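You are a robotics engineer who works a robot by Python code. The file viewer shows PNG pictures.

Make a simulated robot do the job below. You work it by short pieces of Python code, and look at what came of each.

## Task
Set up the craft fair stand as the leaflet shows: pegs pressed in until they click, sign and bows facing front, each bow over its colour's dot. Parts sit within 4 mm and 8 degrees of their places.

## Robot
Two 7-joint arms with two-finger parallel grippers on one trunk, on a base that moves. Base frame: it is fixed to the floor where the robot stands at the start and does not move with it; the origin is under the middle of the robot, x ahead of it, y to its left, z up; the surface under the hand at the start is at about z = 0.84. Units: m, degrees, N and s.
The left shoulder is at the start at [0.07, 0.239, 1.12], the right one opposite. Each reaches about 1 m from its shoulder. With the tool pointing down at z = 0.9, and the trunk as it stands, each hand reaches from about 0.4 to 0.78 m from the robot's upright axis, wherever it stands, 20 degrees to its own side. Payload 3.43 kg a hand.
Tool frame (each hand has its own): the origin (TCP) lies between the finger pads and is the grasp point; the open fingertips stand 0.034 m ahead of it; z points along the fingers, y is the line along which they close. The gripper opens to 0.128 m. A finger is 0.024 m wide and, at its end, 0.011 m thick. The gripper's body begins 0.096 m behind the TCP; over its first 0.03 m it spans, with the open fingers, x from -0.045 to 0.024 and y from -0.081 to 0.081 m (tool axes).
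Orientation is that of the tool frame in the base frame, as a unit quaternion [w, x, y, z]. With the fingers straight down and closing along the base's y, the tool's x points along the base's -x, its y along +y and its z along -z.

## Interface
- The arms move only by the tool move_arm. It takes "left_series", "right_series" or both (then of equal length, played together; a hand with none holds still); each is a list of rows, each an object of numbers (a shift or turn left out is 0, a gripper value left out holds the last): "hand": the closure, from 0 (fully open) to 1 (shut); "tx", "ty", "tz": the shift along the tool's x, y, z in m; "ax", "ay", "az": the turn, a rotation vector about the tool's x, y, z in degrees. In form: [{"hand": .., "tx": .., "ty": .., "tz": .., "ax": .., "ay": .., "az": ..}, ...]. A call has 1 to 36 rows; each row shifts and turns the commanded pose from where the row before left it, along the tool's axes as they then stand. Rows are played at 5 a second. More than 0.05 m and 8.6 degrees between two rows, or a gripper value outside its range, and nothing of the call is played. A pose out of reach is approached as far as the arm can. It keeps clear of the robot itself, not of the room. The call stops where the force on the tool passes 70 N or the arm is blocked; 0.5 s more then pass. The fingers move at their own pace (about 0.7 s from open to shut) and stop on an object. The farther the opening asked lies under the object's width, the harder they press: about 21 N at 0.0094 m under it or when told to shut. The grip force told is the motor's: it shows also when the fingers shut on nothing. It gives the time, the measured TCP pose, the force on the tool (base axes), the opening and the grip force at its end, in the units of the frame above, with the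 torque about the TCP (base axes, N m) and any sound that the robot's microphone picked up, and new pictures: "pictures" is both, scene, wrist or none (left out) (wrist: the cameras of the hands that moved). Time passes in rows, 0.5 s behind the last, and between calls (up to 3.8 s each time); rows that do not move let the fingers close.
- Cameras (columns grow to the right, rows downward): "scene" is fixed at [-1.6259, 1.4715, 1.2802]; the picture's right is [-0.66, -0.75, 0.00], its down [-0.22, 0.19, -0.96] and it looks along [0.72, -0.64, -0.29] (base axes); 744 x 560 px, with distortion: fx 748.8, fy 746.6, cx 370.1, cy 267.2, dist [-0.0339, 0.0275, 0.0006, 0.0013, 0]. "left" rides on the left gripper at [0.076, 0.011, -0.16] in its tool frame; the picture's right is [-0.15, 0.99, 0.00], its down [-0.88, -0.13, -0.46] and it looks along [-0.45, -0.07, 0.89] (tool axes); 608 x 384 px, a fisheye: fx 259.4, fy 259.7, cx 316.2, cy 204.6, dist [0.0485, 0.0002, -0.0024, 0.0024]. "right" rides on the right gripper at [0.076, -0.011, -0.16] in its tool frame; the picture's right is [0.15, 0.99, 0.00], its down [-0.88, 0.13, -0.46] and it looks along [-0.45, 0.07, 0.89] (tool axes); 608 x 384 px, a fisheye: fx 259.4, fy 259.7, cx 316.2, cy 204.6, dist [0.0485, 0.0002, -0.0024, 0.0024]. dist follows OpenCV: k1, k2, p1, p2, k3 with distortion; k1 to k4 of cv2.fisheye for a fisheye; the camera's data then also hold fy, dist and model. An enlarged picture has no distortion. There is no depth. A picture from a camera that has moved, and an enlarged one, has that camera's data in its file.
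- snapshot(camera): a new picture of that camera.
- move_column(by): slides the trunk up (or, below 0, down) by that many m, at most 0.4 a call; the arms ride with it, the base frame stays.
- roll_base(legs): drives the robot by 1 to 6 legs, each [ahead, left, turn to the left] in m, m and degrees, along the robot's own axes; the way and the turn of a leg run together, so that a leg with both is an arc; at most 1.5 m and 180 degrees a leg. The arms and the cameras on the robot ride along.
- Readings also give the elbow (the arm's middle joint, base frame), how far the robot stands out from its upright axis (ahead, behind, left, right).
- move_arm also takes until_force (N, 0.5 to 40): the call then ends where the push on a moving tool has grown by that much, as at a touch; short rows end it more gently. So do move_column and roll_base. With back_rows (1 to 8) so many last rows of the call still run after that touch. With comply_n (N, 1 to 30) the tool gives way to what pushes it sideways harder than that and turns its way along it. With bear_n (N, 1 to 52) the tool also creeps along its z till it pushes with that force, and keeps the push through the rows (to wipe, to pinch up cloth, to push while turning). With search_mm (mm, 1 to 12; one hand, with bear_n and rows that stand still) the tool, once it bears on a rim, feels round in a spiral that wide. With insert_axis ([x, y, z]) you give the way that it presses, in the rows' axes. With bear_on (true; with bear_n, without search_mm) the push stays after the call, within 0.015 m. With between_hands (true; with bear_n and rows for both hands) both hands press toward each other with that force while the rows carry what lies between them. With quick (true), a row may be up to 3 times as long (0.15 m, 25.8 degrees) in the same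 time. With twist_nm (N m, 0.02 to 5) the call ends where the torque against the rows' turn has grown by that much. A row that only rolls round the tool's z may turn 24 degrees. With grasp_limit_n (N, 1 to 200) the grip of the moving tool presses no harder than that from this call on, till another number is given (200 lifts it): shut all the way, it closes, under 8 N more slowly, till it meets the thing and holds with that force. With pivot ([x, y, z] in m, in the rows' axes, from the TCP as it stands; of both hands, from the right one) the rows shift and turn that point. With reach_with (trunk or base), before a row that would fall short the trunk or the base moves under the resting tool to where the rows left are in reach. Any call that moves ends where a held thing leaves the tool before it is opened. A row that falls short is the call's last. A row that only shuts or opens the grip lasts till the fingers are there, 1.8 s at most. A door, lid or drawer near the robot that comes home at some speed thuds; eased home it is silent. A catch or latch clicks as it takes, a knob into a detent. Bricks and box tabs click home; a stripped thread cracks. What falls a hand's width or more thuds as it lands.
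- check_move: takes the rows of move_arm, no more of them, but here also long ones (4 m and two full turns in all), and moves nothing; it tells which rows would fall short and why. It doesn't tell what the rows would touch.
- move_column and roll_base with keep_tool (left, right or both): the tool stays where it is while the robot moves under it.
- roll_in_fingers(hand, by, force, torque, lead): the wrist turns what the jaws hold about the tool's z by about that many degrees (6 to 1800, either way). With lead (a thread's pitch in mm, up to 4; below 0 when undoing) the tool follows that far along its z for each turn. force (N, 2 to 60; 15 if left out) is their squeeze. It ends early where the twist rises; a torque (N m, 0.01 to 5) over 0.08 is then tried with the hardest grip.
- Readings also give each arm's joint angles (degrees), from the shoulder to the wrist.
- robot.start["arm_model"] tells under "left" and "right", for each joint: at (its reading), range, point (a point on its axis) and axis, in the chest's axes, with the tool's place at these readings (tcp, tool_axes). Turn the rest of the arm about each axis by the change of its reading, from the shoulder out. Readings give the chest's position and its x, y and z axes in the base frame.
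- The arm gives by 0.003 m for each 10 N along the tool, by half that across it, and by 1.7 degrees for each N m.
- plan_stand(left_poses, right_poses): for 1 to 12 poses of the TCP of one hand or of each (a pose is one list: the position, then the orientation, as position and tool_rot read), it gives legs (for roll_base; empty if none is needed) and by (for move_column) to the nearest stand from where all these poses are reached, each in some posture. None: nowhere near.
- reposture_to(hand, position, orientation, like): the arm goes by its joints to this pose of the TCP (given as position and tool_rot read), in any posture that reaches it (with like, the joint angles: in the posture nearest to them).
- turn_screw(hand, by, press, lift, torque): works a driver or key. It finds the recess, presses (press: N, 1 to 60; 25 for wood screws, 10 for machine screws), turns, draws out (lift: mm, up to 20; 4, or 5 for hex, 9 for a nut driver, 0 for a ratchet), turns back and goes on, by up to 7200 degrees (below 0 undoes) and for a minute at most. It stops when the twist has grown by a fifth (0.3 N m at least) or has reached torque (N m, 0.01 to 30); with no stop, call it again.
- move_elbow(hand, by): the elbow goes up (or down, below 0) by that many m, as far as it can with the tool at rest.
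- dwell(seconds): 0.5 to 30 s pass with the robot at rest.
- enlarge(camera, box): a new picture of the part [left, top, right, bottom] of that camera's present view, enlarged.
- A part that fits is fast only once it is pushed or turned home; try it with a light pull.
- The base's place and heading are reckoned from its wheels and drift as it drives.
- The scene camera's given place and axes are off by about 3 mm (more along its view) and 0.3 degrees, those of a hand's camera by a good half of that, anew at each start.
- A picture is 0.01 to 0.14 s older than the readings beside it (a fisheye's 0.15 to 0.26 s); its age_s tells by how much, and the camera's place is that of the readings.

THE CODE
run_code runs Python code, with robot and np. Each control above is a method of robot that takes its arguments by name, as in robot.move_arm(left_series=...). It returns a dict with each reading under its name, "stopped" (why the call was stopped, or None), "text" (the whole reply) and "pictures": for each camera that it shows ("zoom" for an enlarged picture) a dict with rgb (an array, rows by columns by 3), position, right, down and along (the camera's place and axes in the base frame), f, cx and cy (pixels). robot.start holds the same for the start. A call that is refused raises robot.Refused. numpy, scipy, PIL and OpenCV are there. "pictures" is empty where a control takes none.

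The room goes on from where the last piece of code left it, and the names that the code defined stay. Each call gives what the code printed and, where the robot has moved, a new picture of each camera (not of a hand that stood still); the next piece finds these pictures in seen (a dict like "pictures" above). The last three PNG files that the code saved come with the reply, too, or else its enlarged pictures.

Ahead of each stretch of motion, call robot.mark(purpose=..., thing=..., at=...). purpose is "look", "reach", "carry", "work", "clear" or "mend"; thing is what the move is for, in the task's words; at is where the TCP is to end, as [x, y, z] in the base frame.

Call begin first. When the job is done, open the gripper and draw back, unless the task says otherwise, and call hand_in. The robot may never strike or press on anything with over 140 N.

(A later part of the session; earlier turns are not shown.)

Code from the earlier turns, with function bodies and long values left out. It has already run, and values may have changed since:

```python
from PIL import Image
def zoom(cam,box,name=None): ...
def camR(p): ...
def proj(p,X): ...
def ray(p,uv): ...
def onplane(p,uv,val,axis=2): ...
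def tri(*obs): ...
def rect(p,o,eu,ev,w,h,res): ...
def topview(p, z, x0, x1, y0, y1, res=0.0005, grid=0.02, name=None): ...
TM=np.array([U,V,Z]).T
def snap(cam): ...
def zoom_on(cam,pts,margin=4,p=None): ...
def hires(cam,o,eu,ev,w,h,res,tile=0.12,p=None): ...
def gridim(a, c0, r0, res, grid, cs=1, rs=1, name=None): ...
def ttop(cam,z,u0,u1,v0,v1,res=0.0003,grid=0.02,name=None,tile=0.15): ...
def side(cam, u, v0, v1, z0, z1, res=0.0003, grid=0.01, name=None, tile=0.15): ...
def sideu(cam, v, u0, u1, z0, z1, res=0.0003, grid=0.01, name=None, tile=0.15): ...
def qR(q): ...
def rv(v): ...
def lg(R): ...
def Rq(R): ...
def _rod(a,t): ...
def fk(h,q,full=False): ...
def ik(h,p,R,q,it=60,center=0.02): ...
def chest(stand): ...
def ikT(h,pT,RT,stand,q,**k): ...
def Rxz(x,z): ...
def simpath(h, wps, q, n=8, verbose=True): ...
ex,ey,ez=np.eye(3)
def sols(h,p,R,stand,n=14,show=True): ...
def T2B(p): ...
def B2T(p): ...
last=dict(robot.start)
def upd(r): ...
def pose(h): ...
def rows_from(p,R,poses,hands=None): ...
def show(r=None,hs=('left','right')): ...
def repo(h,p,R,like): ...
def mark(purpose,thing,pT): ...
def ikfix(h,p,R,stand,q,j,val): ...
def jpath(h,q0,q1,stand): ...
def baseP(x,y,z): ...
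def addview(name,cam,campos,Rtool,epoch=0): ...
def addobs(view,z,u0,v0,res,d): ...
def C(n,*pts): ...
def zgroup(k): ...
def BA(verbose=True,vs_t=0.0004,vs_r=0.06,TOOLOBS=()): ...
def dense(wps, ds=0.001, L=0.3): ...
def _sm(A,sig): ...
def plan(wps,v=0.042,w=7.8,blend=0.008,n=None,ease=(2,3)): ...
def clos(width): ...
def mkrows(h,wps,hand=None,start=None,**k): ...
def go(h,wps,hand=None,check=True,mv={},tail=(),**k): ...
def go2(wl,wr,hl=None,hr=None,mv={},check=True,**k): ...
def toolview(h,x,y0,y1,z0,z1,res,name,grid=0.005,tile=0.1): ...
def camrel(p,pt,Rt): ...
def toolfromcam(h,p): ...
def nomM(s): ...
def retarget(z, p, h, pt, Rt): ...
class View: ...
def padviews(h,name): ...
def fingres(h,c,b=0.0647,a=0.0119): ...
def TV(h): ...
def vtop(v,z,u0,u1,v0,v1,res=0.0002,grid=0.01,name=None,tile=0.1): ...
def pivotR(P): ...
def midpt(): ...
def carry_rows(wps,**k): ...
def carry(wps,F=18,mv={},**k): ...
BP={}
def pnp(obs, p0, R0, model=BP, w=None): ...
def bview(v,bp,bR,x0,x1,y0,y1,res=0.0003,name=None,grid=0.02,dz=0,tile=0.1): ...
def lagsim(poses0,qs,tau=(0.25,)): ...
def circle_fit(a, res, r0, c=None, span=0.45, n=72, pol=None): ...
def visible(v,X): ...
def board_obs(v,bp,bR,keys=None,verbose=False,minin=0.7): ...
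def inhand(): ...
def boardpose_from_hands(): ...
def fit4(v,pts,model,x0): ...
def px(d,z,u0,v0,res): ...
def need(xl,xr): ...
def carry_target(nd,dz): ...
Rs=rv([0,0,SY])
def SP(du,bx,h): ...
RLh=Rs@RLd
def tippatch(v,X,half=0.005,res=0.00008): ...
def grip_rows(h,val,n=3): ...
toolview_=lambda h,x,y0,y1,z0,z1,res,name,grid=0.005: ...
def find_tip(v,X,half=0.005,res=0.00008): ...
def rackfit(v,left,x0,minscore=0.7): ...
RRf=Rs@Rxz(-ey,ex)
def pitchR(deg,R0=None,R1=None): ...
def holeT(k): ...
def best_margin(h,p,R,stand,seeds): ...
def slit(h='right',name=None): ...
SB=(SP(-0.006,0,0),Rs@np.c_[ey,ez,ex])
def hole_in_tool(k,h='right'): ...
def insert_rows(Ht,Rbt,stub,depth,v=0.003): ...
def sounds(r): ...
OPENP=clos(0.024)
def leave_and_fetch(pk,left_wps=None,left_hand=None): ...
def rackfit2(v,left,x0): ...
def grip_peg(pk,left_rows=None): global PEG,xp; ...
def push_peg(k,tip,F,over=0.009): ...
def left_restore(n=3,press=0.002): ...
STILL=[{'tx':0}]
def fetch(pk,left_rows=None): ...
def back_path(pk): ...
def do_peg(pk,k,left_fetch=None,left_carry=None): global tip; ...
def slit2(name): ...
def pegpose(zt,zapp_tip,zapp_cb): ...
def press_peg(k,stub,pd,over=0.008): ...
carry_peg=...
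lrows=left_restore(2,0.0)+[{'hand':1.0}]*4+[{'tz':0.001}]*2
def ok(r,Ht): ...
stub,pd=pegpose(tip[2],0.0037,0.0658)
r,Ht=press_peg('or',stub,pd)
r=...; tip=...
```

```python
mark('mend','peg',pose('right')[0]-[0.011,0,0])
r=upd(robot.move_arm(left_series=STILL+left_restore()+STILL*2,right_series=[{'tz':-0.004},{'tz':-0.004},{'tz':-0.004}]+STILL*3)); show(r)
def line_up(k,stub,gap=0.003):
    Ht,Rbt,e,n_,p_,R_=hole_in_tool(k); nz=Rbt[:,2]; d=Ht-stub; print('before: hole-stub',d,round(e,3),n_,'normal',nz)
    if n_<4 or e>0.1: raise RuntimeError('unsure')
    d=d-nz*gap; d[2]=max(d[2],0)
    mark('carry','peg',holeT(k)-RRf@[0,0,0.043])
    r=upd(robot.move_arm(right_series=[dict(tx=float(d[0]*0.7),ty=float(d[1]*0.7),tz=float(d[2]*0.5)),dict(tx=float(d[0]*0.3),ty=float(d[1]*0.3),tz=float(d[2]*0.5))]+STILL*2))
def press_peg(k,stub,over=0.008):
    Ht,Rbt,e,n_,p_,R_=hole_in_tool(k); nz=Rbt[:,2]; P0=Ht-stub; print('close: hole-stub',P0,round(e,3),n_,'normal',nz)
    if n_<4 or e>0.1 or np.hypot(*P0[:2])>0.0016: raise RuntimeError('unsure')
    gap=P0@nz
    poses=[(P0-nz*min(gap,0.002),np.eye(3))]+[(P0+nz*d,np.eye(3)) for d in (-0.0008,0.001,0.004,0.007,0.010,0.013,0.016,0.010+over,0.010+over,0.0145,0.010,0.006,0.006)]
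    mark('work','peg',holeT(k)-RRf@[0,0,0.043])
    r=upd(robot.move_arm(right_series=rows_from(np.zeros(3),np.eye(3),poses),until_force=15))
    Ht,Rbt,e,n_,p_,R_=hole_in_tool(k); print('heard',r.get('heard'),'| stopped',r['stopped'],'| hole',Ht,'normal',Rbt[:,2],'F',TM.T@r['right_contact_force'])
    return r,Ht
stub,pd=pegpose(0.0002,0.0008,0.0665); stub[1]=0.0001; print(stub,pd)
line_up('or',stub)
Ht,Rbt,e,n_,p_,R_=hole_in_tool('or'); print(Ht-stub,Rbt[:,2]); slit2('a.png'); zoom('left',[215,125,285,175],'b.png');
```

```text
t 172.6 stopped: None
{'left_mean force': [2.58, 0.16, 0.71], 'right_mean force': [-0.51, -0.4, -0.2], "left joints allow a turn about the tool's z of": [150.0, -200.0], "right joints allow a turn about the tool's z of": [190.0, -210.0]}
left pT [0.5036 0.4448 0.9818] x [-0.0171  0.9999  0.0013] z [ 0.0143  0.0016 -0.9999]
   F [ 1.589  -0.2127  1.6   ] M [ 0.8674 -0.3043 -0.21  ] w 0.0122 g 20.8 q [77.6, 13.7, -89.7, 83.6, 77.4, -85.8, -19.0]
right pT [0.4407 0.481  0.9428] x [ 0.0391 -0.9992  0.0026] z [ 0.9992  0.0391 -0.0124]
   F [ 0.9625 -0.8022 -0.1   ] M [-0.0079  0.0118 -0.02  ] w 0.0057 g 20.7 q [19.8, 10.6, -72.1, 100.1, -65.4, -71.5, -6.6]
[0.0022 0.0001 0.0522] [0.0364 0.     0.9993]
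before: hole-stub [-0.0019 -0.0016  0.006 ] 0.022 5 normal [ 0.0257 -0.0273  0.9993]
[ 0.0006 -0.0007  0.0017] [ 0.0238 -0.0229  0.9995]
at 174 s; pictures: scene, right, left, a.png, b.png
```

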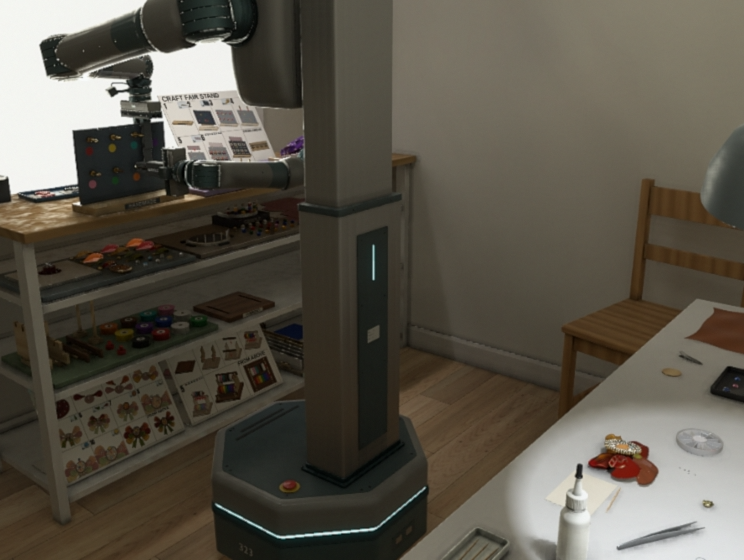

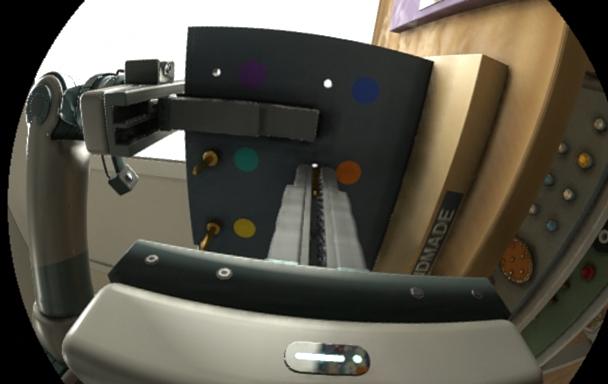

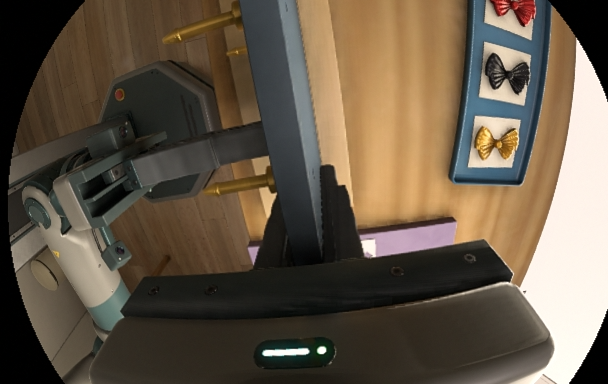

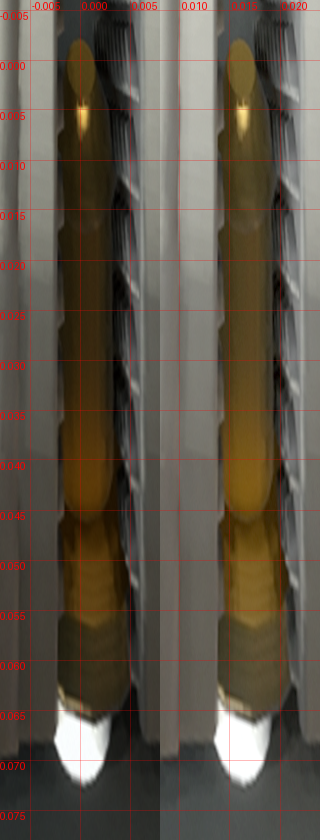

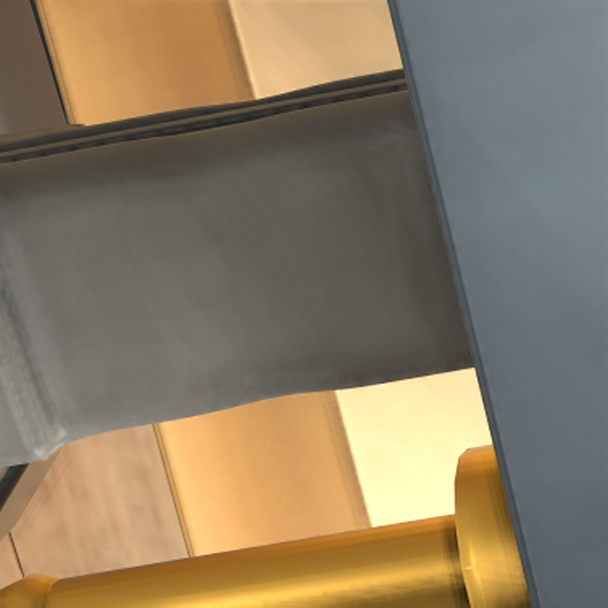

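```python
r,Ht=press_peg('or',stub); show()
if ok(r,Ht):
    if (TM.T@r['right_contact_force'])[0]<2:
        r_=upd(robot.move_arm(right_series=[{'tz':-0.0015},{'tz':-0.0015}])); H2,*_=hole_in_tool('or'); print('pull',TM.T@r_['right_contact_force'],H2); assert H2[2]<0.0437
    tip=fetch('A2'); show(); r=carry_peg('pu',left_restore(3,0.0012)); show(r)
slit2('a.png')
```

```text
close: hole-stub [ 0.0006 -0.0007  0.0017] 0.016 5 normal [ 0.0235 -0.0225  0.9995]
heard snap | stopped None | hole [0.0019 0.0002 0.0423] normal [ 0.0229 -0.0188  0.9996] F [ 5.3321  1.1869 -2.5   ]
left pT [0.502  0.4433 0.9817] x [-0.0199  0.9998 -0.0075] z [ 0.0036 -0.0074 -1.    ]
   F [-2.8817 -0.6527 -0.2   ] M [-0.1491  0.0193  0.03  ] w 0.0122 g 21.0 q [77.5, 13.8, -89.5, 83.7, 77.9, -85.8, -18.8]
right pT [0.4523 0.4827 0.9452] x [ 0.0402 -0.9992  0.0054] z [ 0.9991  0.0402 -0.0137]
   F [ 5.3321  1.1869 -2.5   ] M [0.0253 0.1275 0.03  ] w 0.0058 g 21.0 q [20.5, 10.1, -71.1, 99.2, -64.4, -70.5, -6.9]
tip in tool [-0.0003  0.001   0.0007] e 0.045 ['A3', 'y0', 'y1', 'y2', 'yd', 'r3']
gripped: width 0.0055 tip in tool [-0.0001  0.0004  0.0023] 0.152 F [-0.3, -1.4, 0.3]
left pT [0.5019 0.4454 0.9817] x [-0.0199  0.9998 -0.0059] z [ 0.0023 -0.0059 -1.    ]
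   F [-1.1432  2.9788  0.1   ] M [-0.21    0.0722  0.04  ] w 0.0122 g 20.8 q [77.5, 13.9, -89.4, 83.5, 78.1, -85.8, -19.1]
right pT [0.5032 0.0357 0.9145] x [ 0.0015 -0.9999  0.01  ] z [ 0.0004 -0.01   -0.9999]
   F [-0.5662 -1.3151  0.3   ] M [-0.0962  0.0292  0.02  ] w 0.0055 g 21.0 q [45.0, 44.7, -44.2, 85.2, 58.3, -96.7, -63.9]
t 188.7 stopped: None
{'left_mean force': [-0.86, -0.8, 0.03], 'right_mean force': [0.01, -0.02, 0.04], "left joints allow a turn about the tool's z of": [150.0, -210.0], "right joints allow a turn about the tool's z of": [190.0, -190.0]}
left pT [0.5041 0.4443 0.9821] x [-0.0199  0.9998 -0.0038] z [-0.0046 -0.0039 -1.    ]
   F [-1.7259  0.0359 -0.5   ] M [-0.361   0.0817  0.25  ] w 0.0122 g 21.2 q [77.5, 13.5, -89.3, 82.6, 78.4, -86.1, -19.7]
right pT [0.4344 0.4074 1.034 ] x [ 0.0119 -0.9999 -0.0091] z [ 0.9999  0.0119 -0.0001]
   F [-0.2554  0.2545  0.    ] M [-0.0216 -0.0059  0.02  ] w 0.0055 g 21.3 q [20.0, 18.5, -66.6, 119.6, -57.8, -75.0, -18.8]
at 189 s; pictures: scene, right, a.png
```

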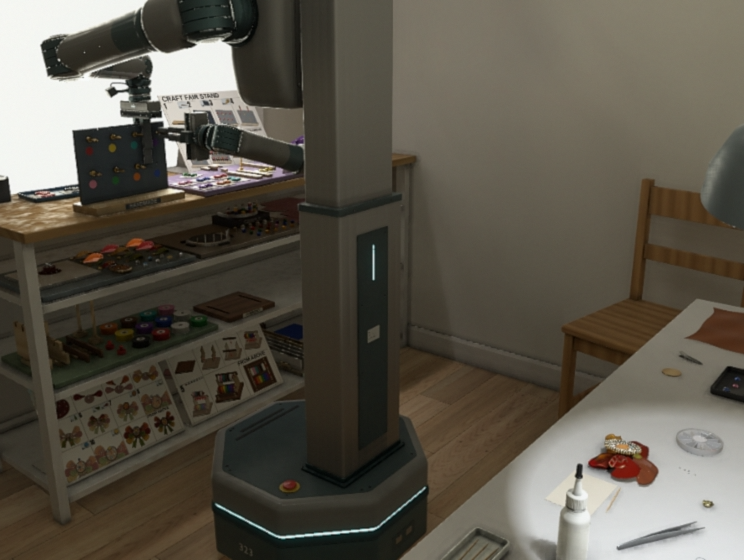

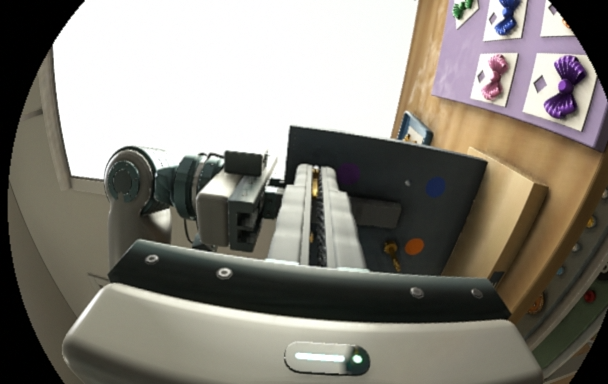

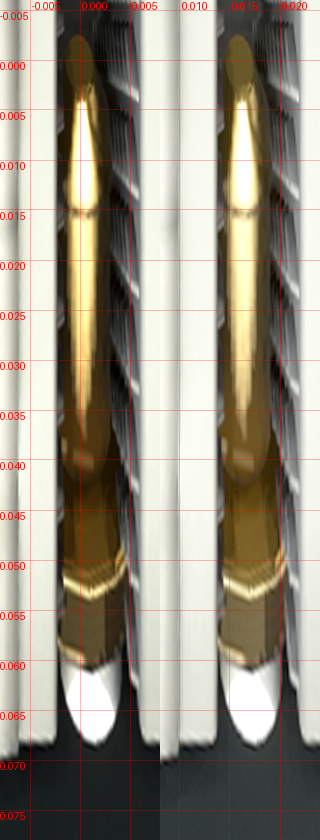

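```python
def hole_in_tool(k,h='right'):
    v=TV(h); p,R=pose(h); ob=[o for o in board_obs(v,*SB,minin=0.8) if o[0][0]=='d']
    p_,R_,e=pnp(ob,*SB)
    if len(ob)<5:
        for kk in FREE:
            X=p_+R_@BP['h'+kk]
            if kk==k or not visible(v,X): continue
            o=X+R_@[0.008,0.008,0]; a=v.rect(o,-R_[:,0],-R_[:,1],0.016,0.016,0.0001); c,r_,inl=circle_fit(a,0.0001,0.00315,span=0.3)
            if inl>0.7 and abs(r_-0.00315)<0.0003:
                d=o-R_[:,0]*c[0]*1e-4-R_[:,1]*c[1]*1e-4-v.p['position']; ob.append(('h'+kk,v.p['position'],d/np.linalg.norm(d)))
        p_,R_,e=pnp(ob,p_,R_)
    return R.T@(p_+R_@BP['h'+k]-p),R.T@R_,e,len(ob)+(1 if len(ob)==3 else 0),p_,R_
FREE=['pu','bl']
stub,pd=pegpose(tip[2],0.0003,0.0612); print(stub,pd)
Ht,Rbt,e,n_,p_,R_=hole_in_tool('pu'); print(Ht,e,n_,Rbt[:,2],p_,np.degrees(lg(R_@SB[1].T)),'edge check x',0.0763*(1-(Ht[2]+0.1591)/0.2276)-0.00315)
if abs(0.0763*(1-(Ht[2]+0.1591)/0.2276)-0.00315-Ht[0])<0.0005:
    line_up('pu',stub); r,Ht=press_peg('pu',stub); show()
slit2('a.png')
```

```text
[-0.0004  0.0003  0.0543] [0.0096 0.     1.    ]
[-0.0019  0.0012  0.064 ] 0.04855757083068364 4 [-0.0073  0.0076  0.9999] [0.495  0.5177 0.8606] [-0.1069  0.4329  0.1351] edge check x -0.001635112691261783
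before: hole-stub [-0.0015  0.0009  0.0097] 0.047 4 normal [-0.007   0.0079  0.9999]
close: hole-stub [-0.001  -0.0006  0.0052] 0.044 4 normal [-0.0104  0.0039  0.9999]
heard snap | stopped None | hole [0.0008 0.0003 0.0448] normal [-0.0049  0.0081  1.    ] F [ 4.0773  1.0276 -2.6   ]
left pT [0.503  0.4451 0.981 ] x [-0.0199  0.9998  0.001 ] z [ 0.0044  0.001  -1.    ]
   F [-4.1997  1.4432  0.6   ] M [-0.4526 -0.2264  0.16  ] w 0.0122 g 21.2 q [77.5, 13.7, -89.5, 83.3, 77.9, -86.0, -19.2]
right pT [0.454  0.4113 1.0343] x [ 0.0139 -0.9999 -0.0093] z [ 0.9999  0.0139 -0.002 ]
   F [ 4.0773  1.0276 -2.6   ] M [-0.0355  0.1294  0.06  ] w 0.0057 g 20.9 q [21.4, 17.6, -65.1, 117.5, -56.0, -73.5, -18.9]
at 193 s; pictures: scene, right, a.png
```

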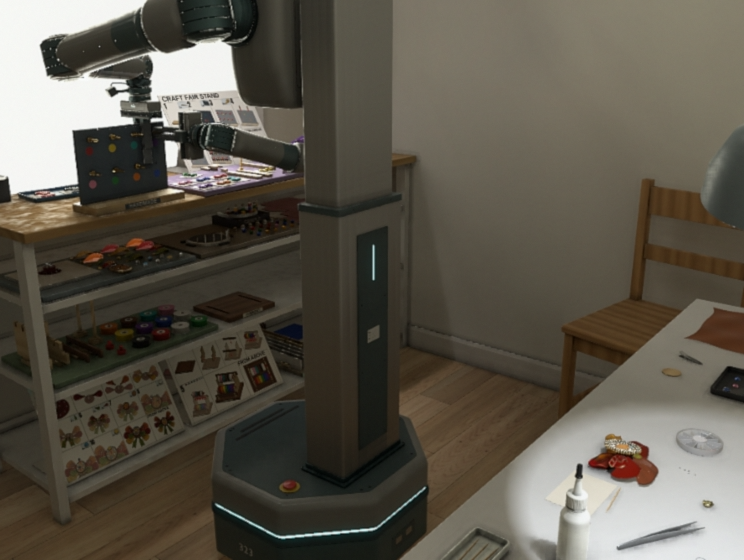

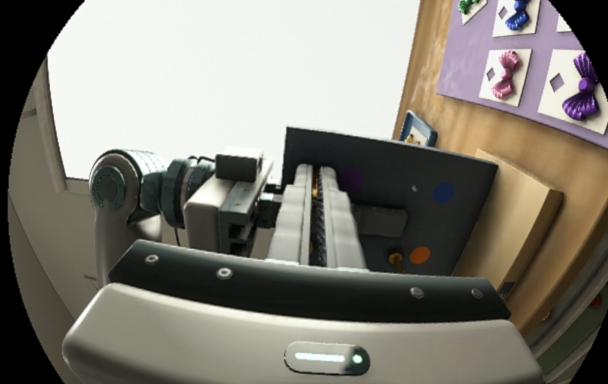

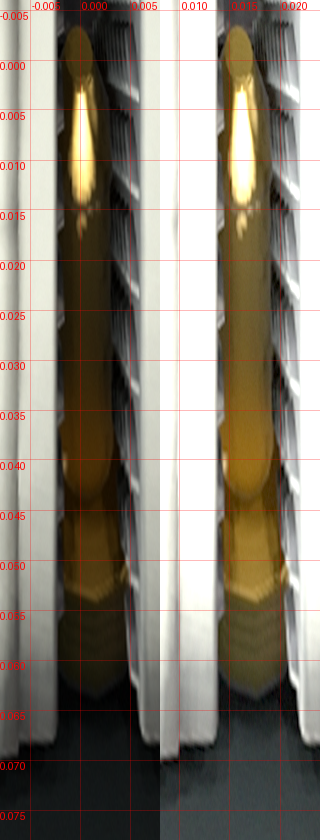

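```python
FREE=['bl']
tip=fetch('A3',[{'tx':0}]*6+[{'tz':0.0008}]*2); sA=slit()
vr=TV('right'); vtop(vr,0.876,0.57,0.73,0.0,0.11,res=0.00015,name='b.png',tile=0.08)
r=carry_peg('bl'); show(r)
slit2('a.png')
```

```text
tip in tool [-0.0003  0.0004  0.0042] e 0.0 ['y0', 'y1', 'y2', 'yd']
gripped: width 0.0056 tip in tool [0.0021 0.0004 0.0024] 0.0 F [-0.3, 0.2, 1.0]
t 204.3 stopped: None
{'left_mean force': [-0.57, -0.6, 3.95], 'right_mean force': [-0.21, -0.03, -0.26], "right joints allow a turn about the tool's z of": [190.0, -200.0]}
left pT [0.5029 0.4451 0.9821] x [-0.0199  0.9998 -0.0025] z [-0.0031 -0.0026 -1.    ]
   F [-0.8605 -1.2568  4.6   ] M [-0.2314  0.0152  0.06  ] w 0.0122 g 20.8 q [77.4, 13.5, -89.4, 82.5, 78.2, -86.0, -19.9]
right pT [0.435  0.4062 0.9438] x [ 0.0119 -0.9999 -0.0033] z [ 0.9999  0.0119 -0.0027]
   F [-0.0398  0.3137  0.4   ] M [ 0.0452 -0.0293 -0.03  ] w 0.0056 g 20.9 q [11.1, 16.5, -61.1, 106.8, -68.5, -63.0, -8.0]
at 204 s; pictures: scene, right, b.png, a.png
```

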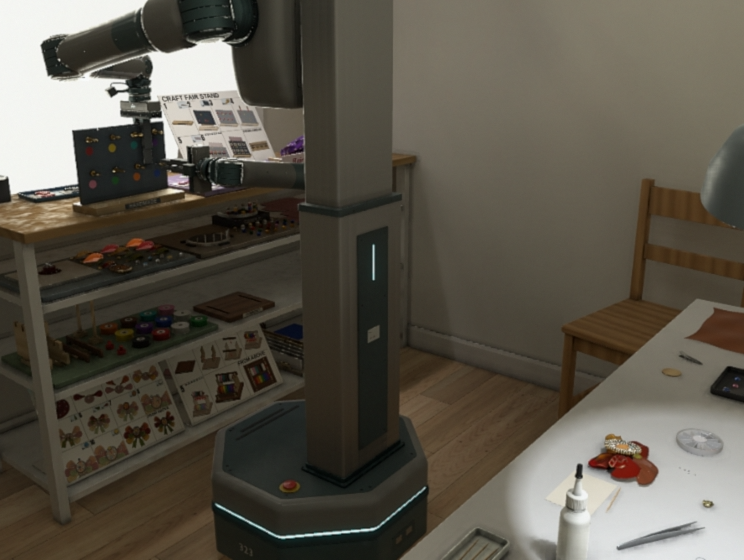

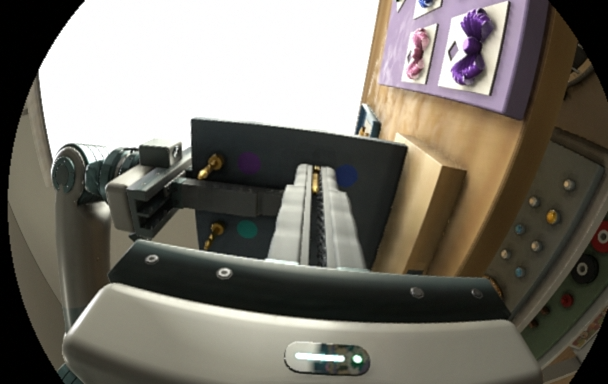

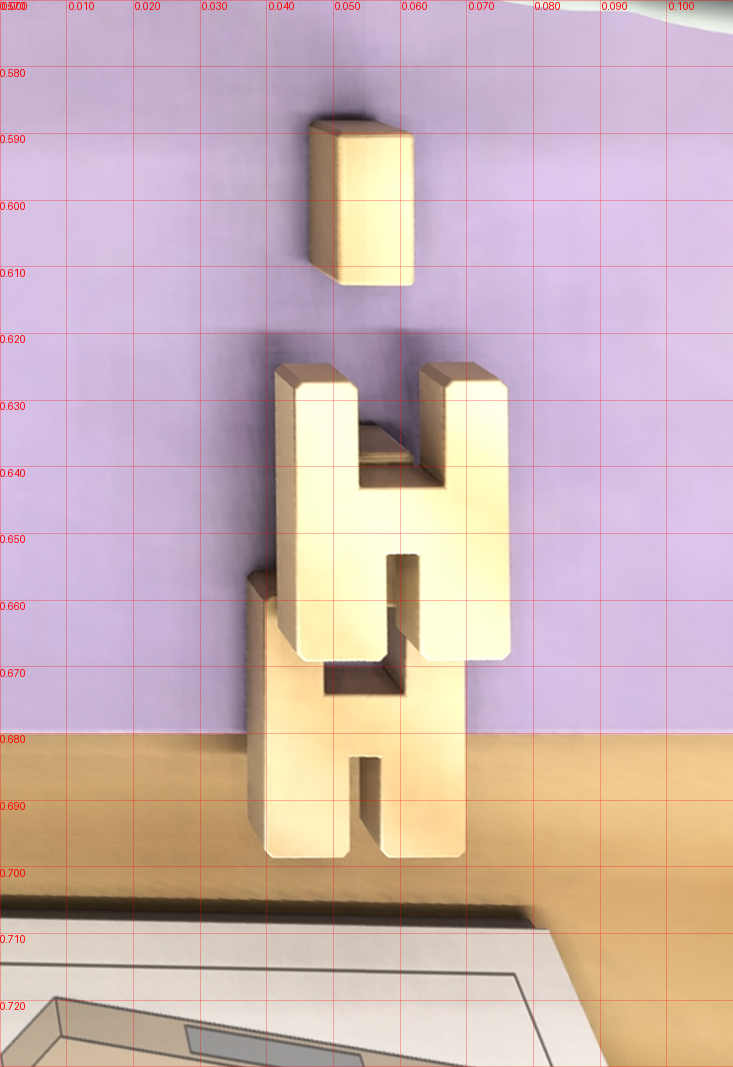

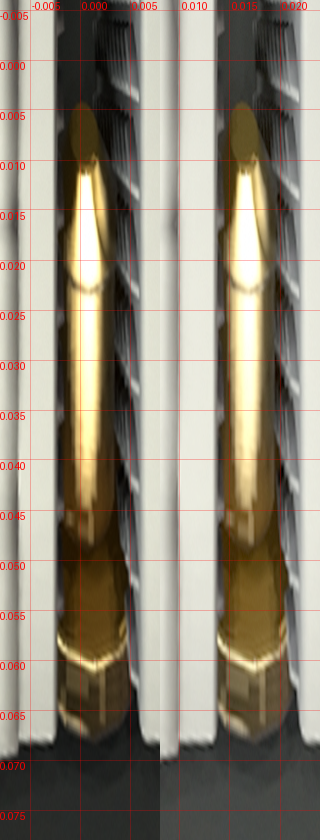

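```python
vr=TV('right'); ob=board_obs(vr,*SB,verbose=True,minin=0.5)
p_,R_,e=pnp([o for o in ob if o[0][0]=='d'],*SB); print(p_,e,np.degrees(lg(R_@SB[1].T)))
a=vr.rect(SB[0]+SB[1]@[-0.02,0.21,0],-SB[1][:,0],-SB[1][:,1],0.14,0.22,0.0002,tile=0.075); gridim((255*(a/255.)**0.6).astype(np.uint8),-0.02,0.21,0.0002,0.02,cs=-1,rs=-1,name='a.png');
```

```text
dte [196.7 412.1] 0.0109 1.0 | hte [179.3  94.3] 0.0026 0.4
dpu [192.5 411.2] 0.0109 1.0 | hpu [170.7  91.5] 0.0031 0.51
dor [155.1 376.4] 0.0094 0.22 | hor [195.   96.4] 0.0031 0.4
dbl [191.8 407.9] 0.011 0.76 | hbl [183.3 132.2] 0.0035 0.46
[0.4968 0.5189 0.862 ] 5.134801024028468e-14 [-0.0451  0.2438 -0.1152]
at 204 s; pictures: a.png
```

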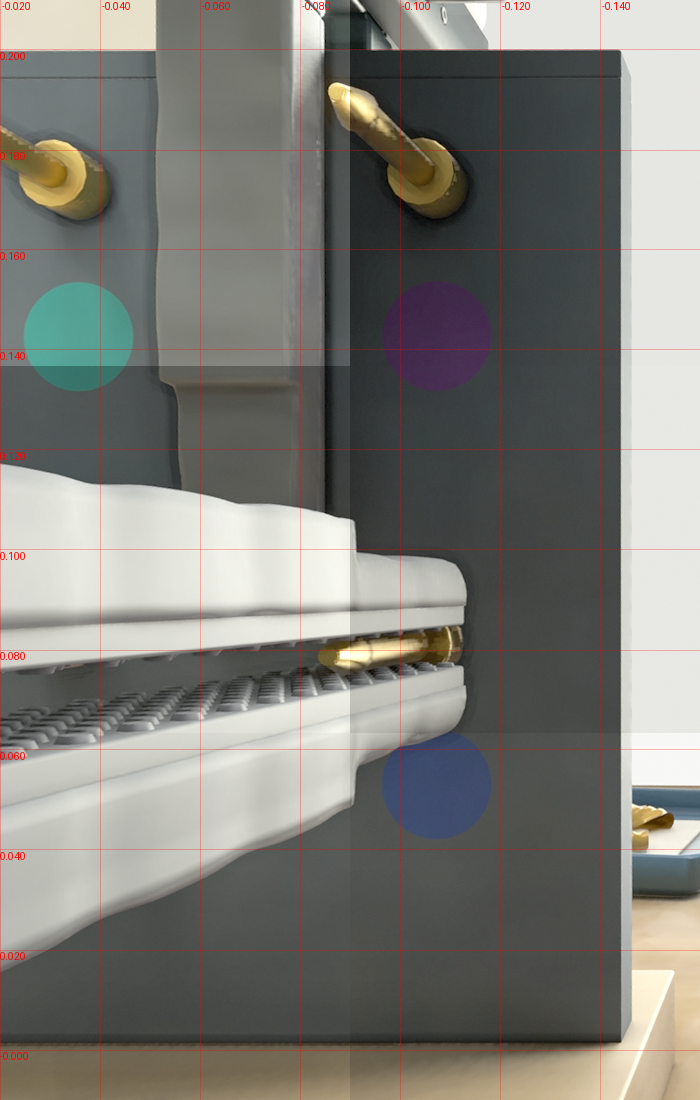

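```python
def hole_in_tool(k,h='right'):
    v=TV(h); p,R=pose(h); ob=[o for o in board_obs(v,*SB,minin=0.58) if o[0][0]=='d']
    p_,R_,e=pnp(ob,*SB); return R.T@(p_+R_@BP['h'+k]-p),R.T@R_,e,len(ob)+(1 if len(ob)==3 else 0),p_,R_
stub,pd=pegpose(tip[2],0.007,0.0682); print(stub,pd)
line_up('bl',stub); r,Ht=press_peg('bl',stub); show()
slit2('a.png')
```

```text
[0.0015 0.0003 0.0544] [-0.0125  0.      0.9999]
before: hole-stub [-0.0055 -0.0008  0.0095] 0.0 4 normal [-0.0033  0.0008  1.    ]
close: hole-stub [-0.0015 -0.001   0.0053] 0.0 4 normal [-0.0011 -0.0067  1.    ]
Traceback (most recent call last):
  File "code82", line 6, in <module>
    line_up('bl',stub); r,Ht=press_peg('bl',stub); show()
                             ~~~~~~~~~^^^^^^^^^^^
  File "code77", line 12, in press_peg
    if n_<4 or e>0.1 or np.hypot(*P0[:2])>0.0016: raise RuntimeError('unsure')
                                                  ^^^^^^^^^^^^^^^^^^^^^^^^^^^^
RuntimeError: unsure
at 205 s; pictures: scene, right, 1164_zoom.png, 1165_zoom.png, 1166_zoom.png
```

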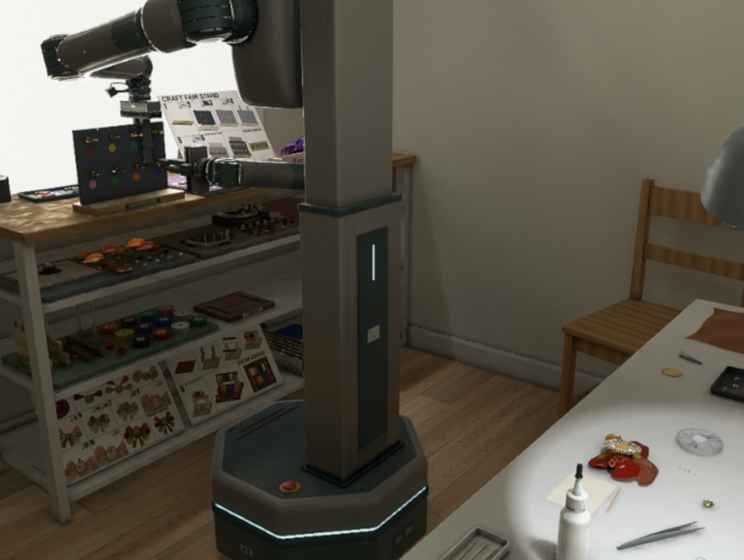

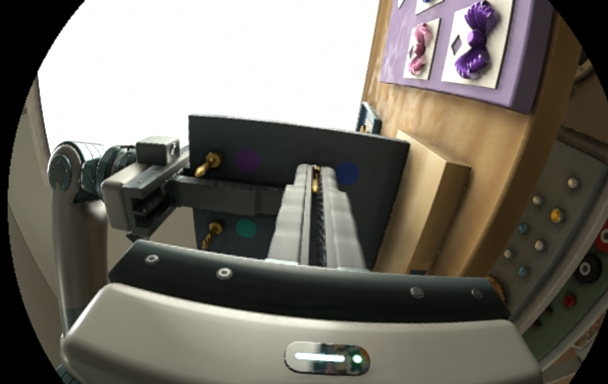

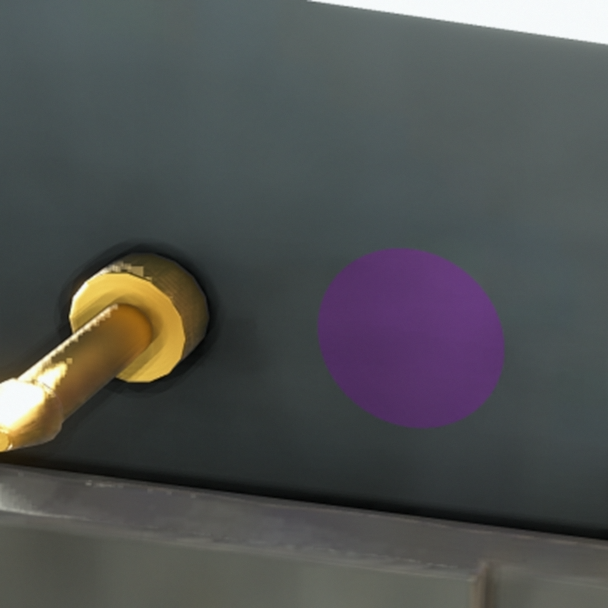

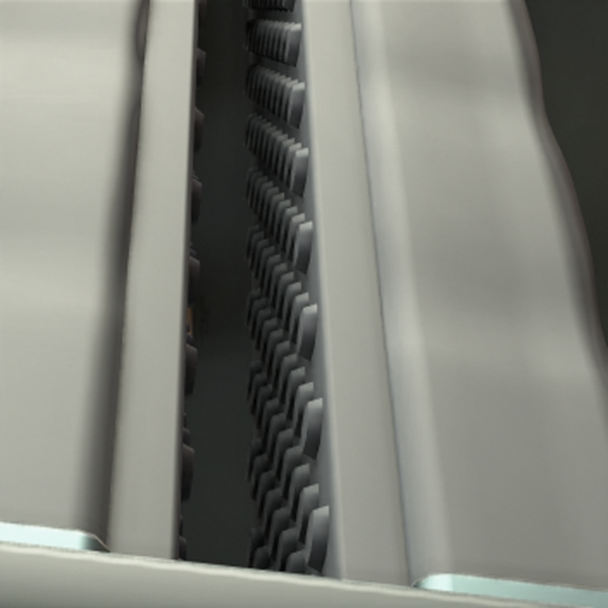

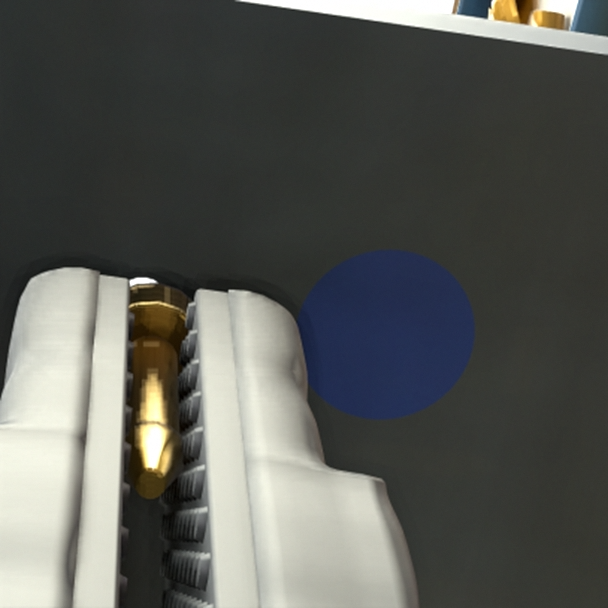

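```python
line_up('bl',stub,gap=0.0025); r,Ht=press_peg('bl',stub); show()
slit2('a.png')
```

```text
before: hole-stub [-0.0015 -0.001   0.0053] 0.0 4 normal [-0.0012 -0.0061  1.    ]
close: hole-stub [0.0011 0.0004 0.0017] 0.0 4 normal [-0.0027 -0.0021  1.    ]
heard snap | stopped None | hole [0.0013 0.0007 0.0446] normal [-0.0047 -0.0076  1.    ] F [ 5.7653  0.2856 -3.7   ]
left pT [0.5016 0.4445 0.9809] x [-0.0099  0.9999  0.0016] z [-0.0013  0.0015 -1.    ]
   F [-3.9005 -1.1646  5.    ] M [ 0.7434 -0.0554 -0.17  ] w 0.0121 g 20.4 q [77.5, 13.5, -89.5, 83.0, 78.0, -86.2, -19.7]
right pT [0.4529 0.4115 0.9454] x [ 0.0128 -0.9999 -0.0028] z [ 0.9999  0.0128 -0.0077]
   F [ 5.7653  0.2856 -3.7   ] M [ 0.0547  0.1217 -0.01  ] w 0.0058 g 20.7 q [12.5, 15.1, -60.0, 105.0, -67.1, -62.0, -8.8]
at 209 s; pictures: scene, right, a.png
```

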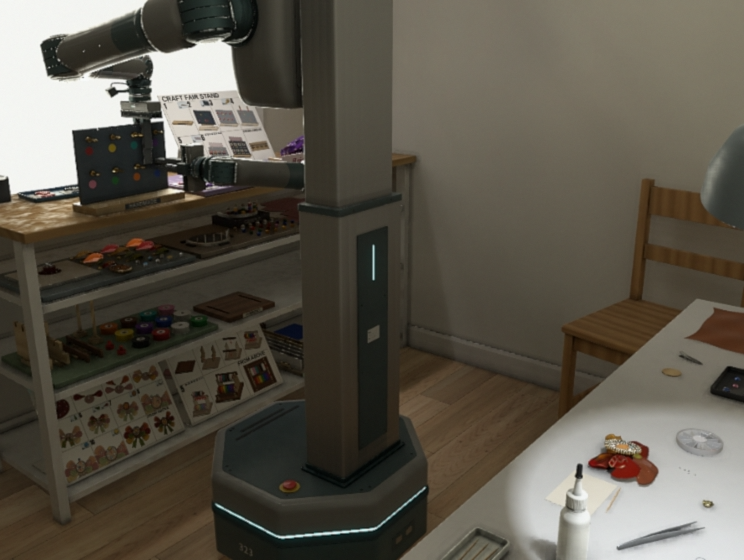

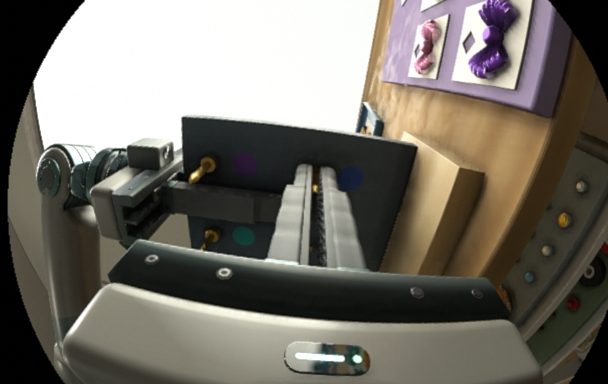

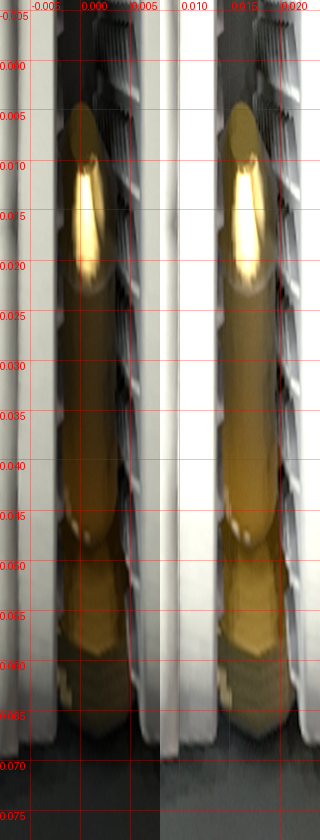

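```python
RcU=Rxz(ex,-ez); RcN=Rxz(-ex,-ez)      # tool down, camera far side / near side
RsU=Rs@Rxz(ez,ey)                        # tool pointing left, camera above
RhU=Rs@Rxz(ez,ex)                        # tool pointing forward, camera above
def best2(h,p,R,stand,seeds):
    best=(-99,None)
    for q in seeds:
        q,e,mg=ikT(h,p,R,stand,q,it=60,center=0.03)
        if e<1e-3 and q[5]<0 and mg>best[0]: best=(mg,q)
    return best
sdU=[[60,45,-60,80,70,-90,-140],[90,45,-95,60,90,-80,-140],[60,45,-60,80,70,-90,30]]
ssU=[[50,40,-60,90,130,-70,-100],[50,40,-60,90,130,-70,80],[30,30,-30,90,100,-70,-150]]
shU=[[40,0,-85,100,-50,-90,80],[40,0,-85,100,-50,-90,-100],[20,10,-60,110,-60,-70,-100]]
keys=[('clip1',[0.645,0.06,0.902],RcU,sdU),('clip2',[0.688,0.06,0.892],RcU,sdU),('place',SP(0,-0.072-0.030,0.205),RsU,ssU),('hand',SP(0,-0.19,0.25),RsU,ssU),
      ('cardP',[0.43,0.288,0.896],RcU,sdU),('cardY',[0.497,-0.033,0.896],RcU,sdU)]+[('h'+k,holeT(k)+Rs@[-0.09,0,-0.03],RhU,shU) for k in('re','pi','pu','bl')]
for st in ((-0.124,0.436,0.3,1.34),(-0.124,0.436,0.3,1.2),(-0.08,0.436,0.3,1.34)):
    print(st)
    for k,p,R,s in keys:
        mg,q=best2('right',p,R,st,s); print('  ',k,int(mg),None if q is None else np.round(q))
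Image.fromarray(snap('scene')['rgb'][100:230,50:250]).save('a.png')
```

```text
(-0.124, 0.436, 0.3, 1.34)
   clip1 4 [  74.   28.  -92.   40.   89.  -73. -168.]
   clip2 -99 None
   place 30 [ 41.  29. -46.  81. 134. -57.  95.]
   hand 25 [ 42.  37. -43.  83. 138. -63.  98.]
   cardP 41 [  75.   33. -102.  102.   73.  -73. -107.]
   cardY 17 [  73.   56.  -96.   79.   84.  -68. -154.]
   hre 15 [  29.   -7.  -85.   91.  -61.  -88. -100.]
   hpi 14 [ 26.  -8. -87.  77. -65. -84. -87.]
   hpu 26 [  13.   18.  -65.  118.  -64.  -71. -108.]
   hbl 40 [ 10.  17. -66. 104. -73. -66. -93.]
(-0.124, 0.436, 0.3, 1.2)
   clip1 10 [  86.   34.  -93.   52.   91.  -84. -161.]
   clip2 1 [ 72.  11.  -1.  27.   4. -99. 171.]
   place 30 [ 51.  34. -48.  92. 134. -51. 112.]
   hand 24 [ 53.  41. -43.  92. 139. -58. 113.]
   cardP 32 [  88.   35.  -98.  110.   85.  -82. -105.]
   cardY 19 [  86.   60.  -95.   87.   88.  -82. -152.]
   hre 11 [  36.  -11.  -79.  105.  -55.  -96. -118.]
   hpi 14 [  31.   -8.  -83.   97.  -59.  -91. -107.]
   hpu 9 [  22.   13.  -62.  134.  -51.  -83. -129.]
   hbl 19 [  15.   16.  -64.  124.  -59.  -74. -116.]
(-0.08, 0.436, 0.3, 1.34)
   clip1 14 [  75.   37.  -94.   59.   86.  -72. -157.]
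   clip2 3 [  74.   28.  -92.   39.   88.  -73. -168.]
   place 30 [ 37.  33. -47.  91. 133. -52.  97.]
   hand 25 [ 37.  41. -42.  93. 139. -58.  99.]
   cardP 33 [  74.   35. -103.  110.   70.  -74. -100.]
   cardY 22 [  73.   61.  -98.   89.   81.  -67. -149.]
   hre 15 [  25.   -8.  -86.   94.  -65.  -91. -102.]
   hpi 15 [ 22.  -8. -88.  80. -69. -87. -89.]
   hpu 22 [   9.   18.  -67.  122.  -68.  -72. -109.]
   hbl 36 [  6.  18. -68. 108. -76. -68. -93.]
at 209 s; pictures: a.png
```

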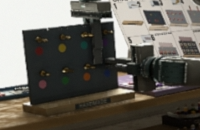

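```python
p,R=pose('right'); pl,Rl=pose('left')
hovc=np.array([0.636-0.05,0.0605,0.955])
wr=[(p-RRf@[0,0,0.042],RRf),(np.array([0.415,0.30,0.975]),pitchR(70,RcN,RRf)),(np.array([0.53,0.11,0.985]),pitchR(12,RcN,RRf)),(hovc,RcN)]
b=[{'hand':OPENP}]+mkrows('right',wr,lambda s:OPENP if s<1.2 else clos(0.052),blend=0.007)
a=STILL*4+[{'hand':clos(0.03)}]*2+mkrows('left',[(np.array([pl[0],pl[1],1.13]),RLh),(np.array([pl[0]-0.05,pl[1],1.19]),RLh)],lambda s:clos(0.03) if s<0.9 else clos(0.052),v=0.025)
a+=STILL*(len(b)-len(a)); b+=STILL*(len(a)-len(b)); c=robot.check_move(left_series=a,right_series=b); print(len(a),c['text'])
if 'every row is in reach' in c['text']:
    mark('reach','clip',[0.636,0.0605,0.899])
    r=upd(robot.move_arm(left_series=a,right_series=b)); show(r)
    r=robot.roll_base(legs=[[0.05,0,0]]); show(r); print(last['robot x, y, heading'])
    r=upd(robot.dwell(seconds=0.5))
    vr=TV('right'); vtop(vr,0.876,0.57,0.73,0.0,0.12,res=0.00015,name='a.png',tile=0.08)
    zoom('scene',[60,115,180,220],'b.png')
```

```text
20 every row is in reach
t 215.1 stopped: None
{"left joints allow a turn about the tool's z of": [160.0, -180.0], "right joints allow a turn about the tool's z of": [220.0, -190.0]}
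left pT [0.455  0.4433 1.1898] x [-0.0255  0.9997  0.0019] z [-0.0041  0.0018 -1.    ]
   F [-0.7265  0.4497 -0.5   ] M [-0.0098  0.0019  0.03  ] w 0.0519 g 0.1 q [92.4, 15.5, -79.9, 95.0, 93.2, -100.6, -8.9]
right pT [0.5848 0.0593 0.9544] x [-0.9999 -0.0009 -0.0123] z [ 0.0123  0.0028 -0.9999]
   F [ 0.1952  0.4711 -0.9   ] M [-0.0098  0.0019  0.    ] w 0.0515 g 0.0 q [50.2, -2.1, 29.1, 69.6, -24.7, -112.5, -28.4]
t 217.0 stopped: None
left pT [0.5032 0.4424 1.1893] x [-0.0243  0.9997  0.0016] z [-0.0013  0.0015 -1.    ]
   F [-0.4905  0.0971  0.4   ] M [ 0.0118  0.0079 -0.02  ] w 0.0519 g 0.1 q [92.4, 15.5, -79.9, 94.9, 93.2, -100.6, -8.9]
right pT [0.6336 0.0584 0.9547] x [-0.9999 -0.0029 -0.0121] z [ 0.0121  0.0008 -0.9999]
   F [-0.8809 -0.845   0.8   ] M [ 0.0118 -0.0431 -0.01  ] w 0.0515 g 0.1 q [50.1, -2.1, 29.0, 69.7, -24.7, -112.4, -28.4]
[-0.1652, 0.4142, 11.2]
at 217 s; pictures: scene, right, left, a.png, b.png
```

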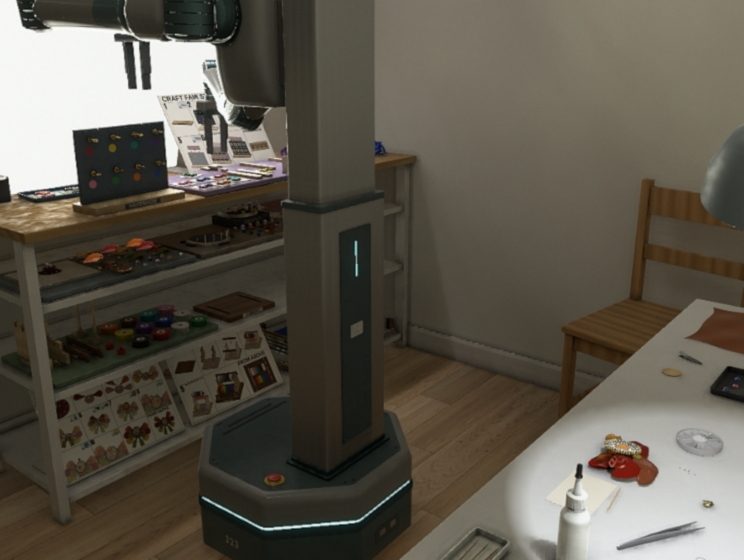

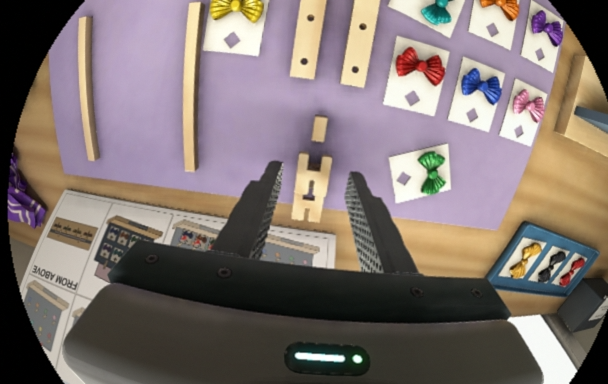

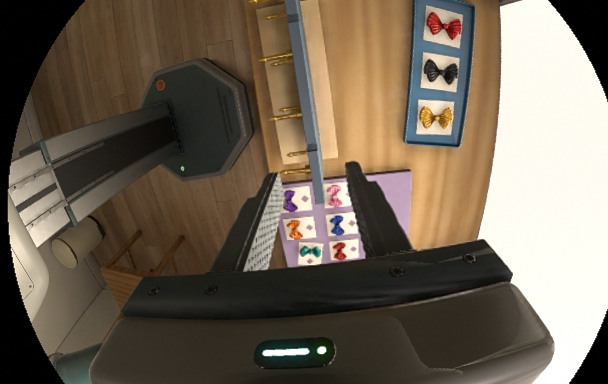

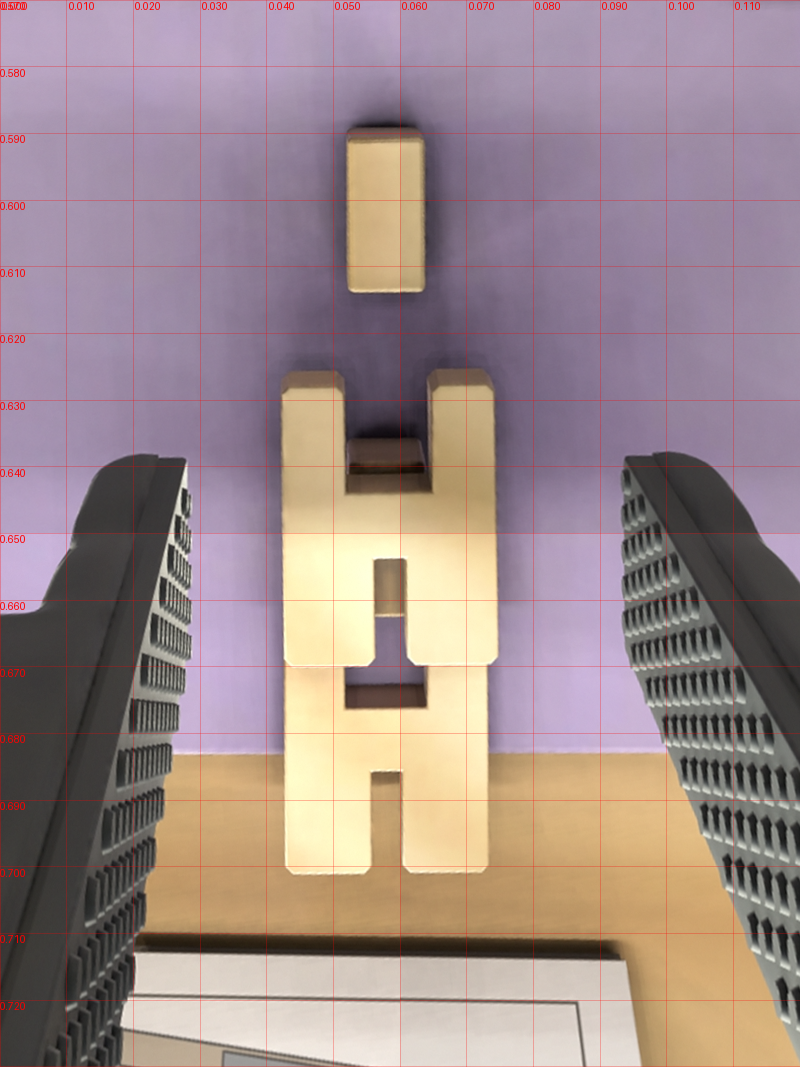

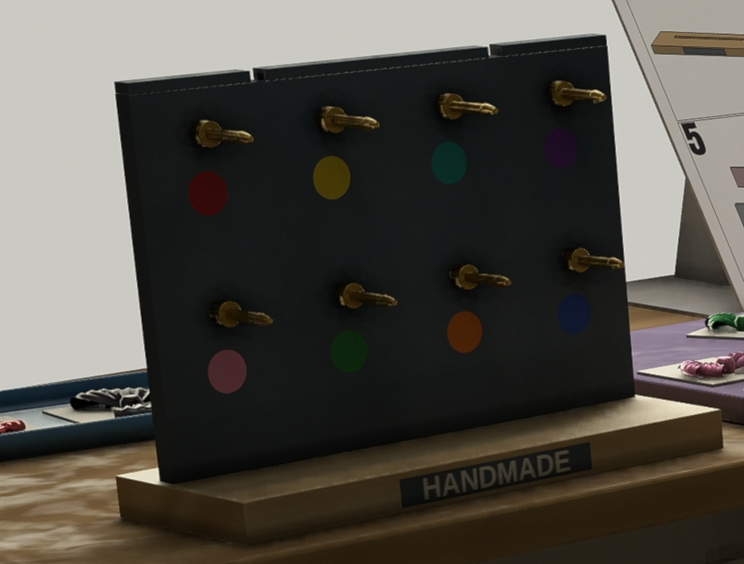

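```python
ST=(-0.077,0.437,0,1.34)
Rg1=rv([0,0,np.radians(0.6)])@RcN; G1=np.array([0.637,0.0585,0.899])
RsD=Rs@Rxz(-ez,ey)
HO=SP(0,-0.072-0.027,0.25)    # right TCP at the hand-over; clip mid-plane 0.027 ahead
w_pick=[(G1+[0,0,0.03],Rg1),(G1,Rg1)]
def side_path(G,Rg,P):
    return [(G+[-0.003,0,0.04],Rg),(np.array([0.58,0.16,1.02]),rv(0.35*lg(RsD@Rg.T))@Rg),(P+[0,-0.05,0.0],RsD),(P,RsD)]
rows=mkrows('right',w_pick+side_path(G1,Rg1,HO)); print(len(rows),robot.check_move(right_series=rows)['text'],B2T(last['right_elbow']))
simpath('right',[pose('right')+(ST,)]+[(p,R,ST) for p,R in w_pick+side_path(G1,Rg1,HO)],last['right_joint angles']);
vl=TV('left'); vtop(vl,1.060,0.44,0.53,0.36,0.67,res=0.00025,name='a.png',tile=0.08);
```

```text
21 every row is in reach [0.3389 0.1984 1.088 ]
   right [  55.   -8.   44.   64.  -40. -103.  -36.] err 0.0000 margin 4 elbow [0.35 0.23 1.11]
   right [ 57. -11.  55.  61. -48. -96. -39.] err 0.0000 margin 12 elbow [0.36 0.25 1.12]
   right [ 62. -14.  62.  66. -57. -96. -44.] err 0.0000 margin 9 elbow [0.37 0.27 1.16]
   right [  97.  -21.  120.   98.  -69.  -86. -107.] err 0.0330 margin 1 elbow [0.4  0.32 1.37]
   right [ 101.  -14.  146.   95.  -77. -114. -167.] err 0.0685 margin 1 elbow [0.41 0.28 1.4 ]
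   right [ 101.  -21.  146.   96.  -70. -114. -164.] err 0.0684 margin 1 elbow [0.39 0.33 1.39]
at 217 s; pictures: scene, a.png
```

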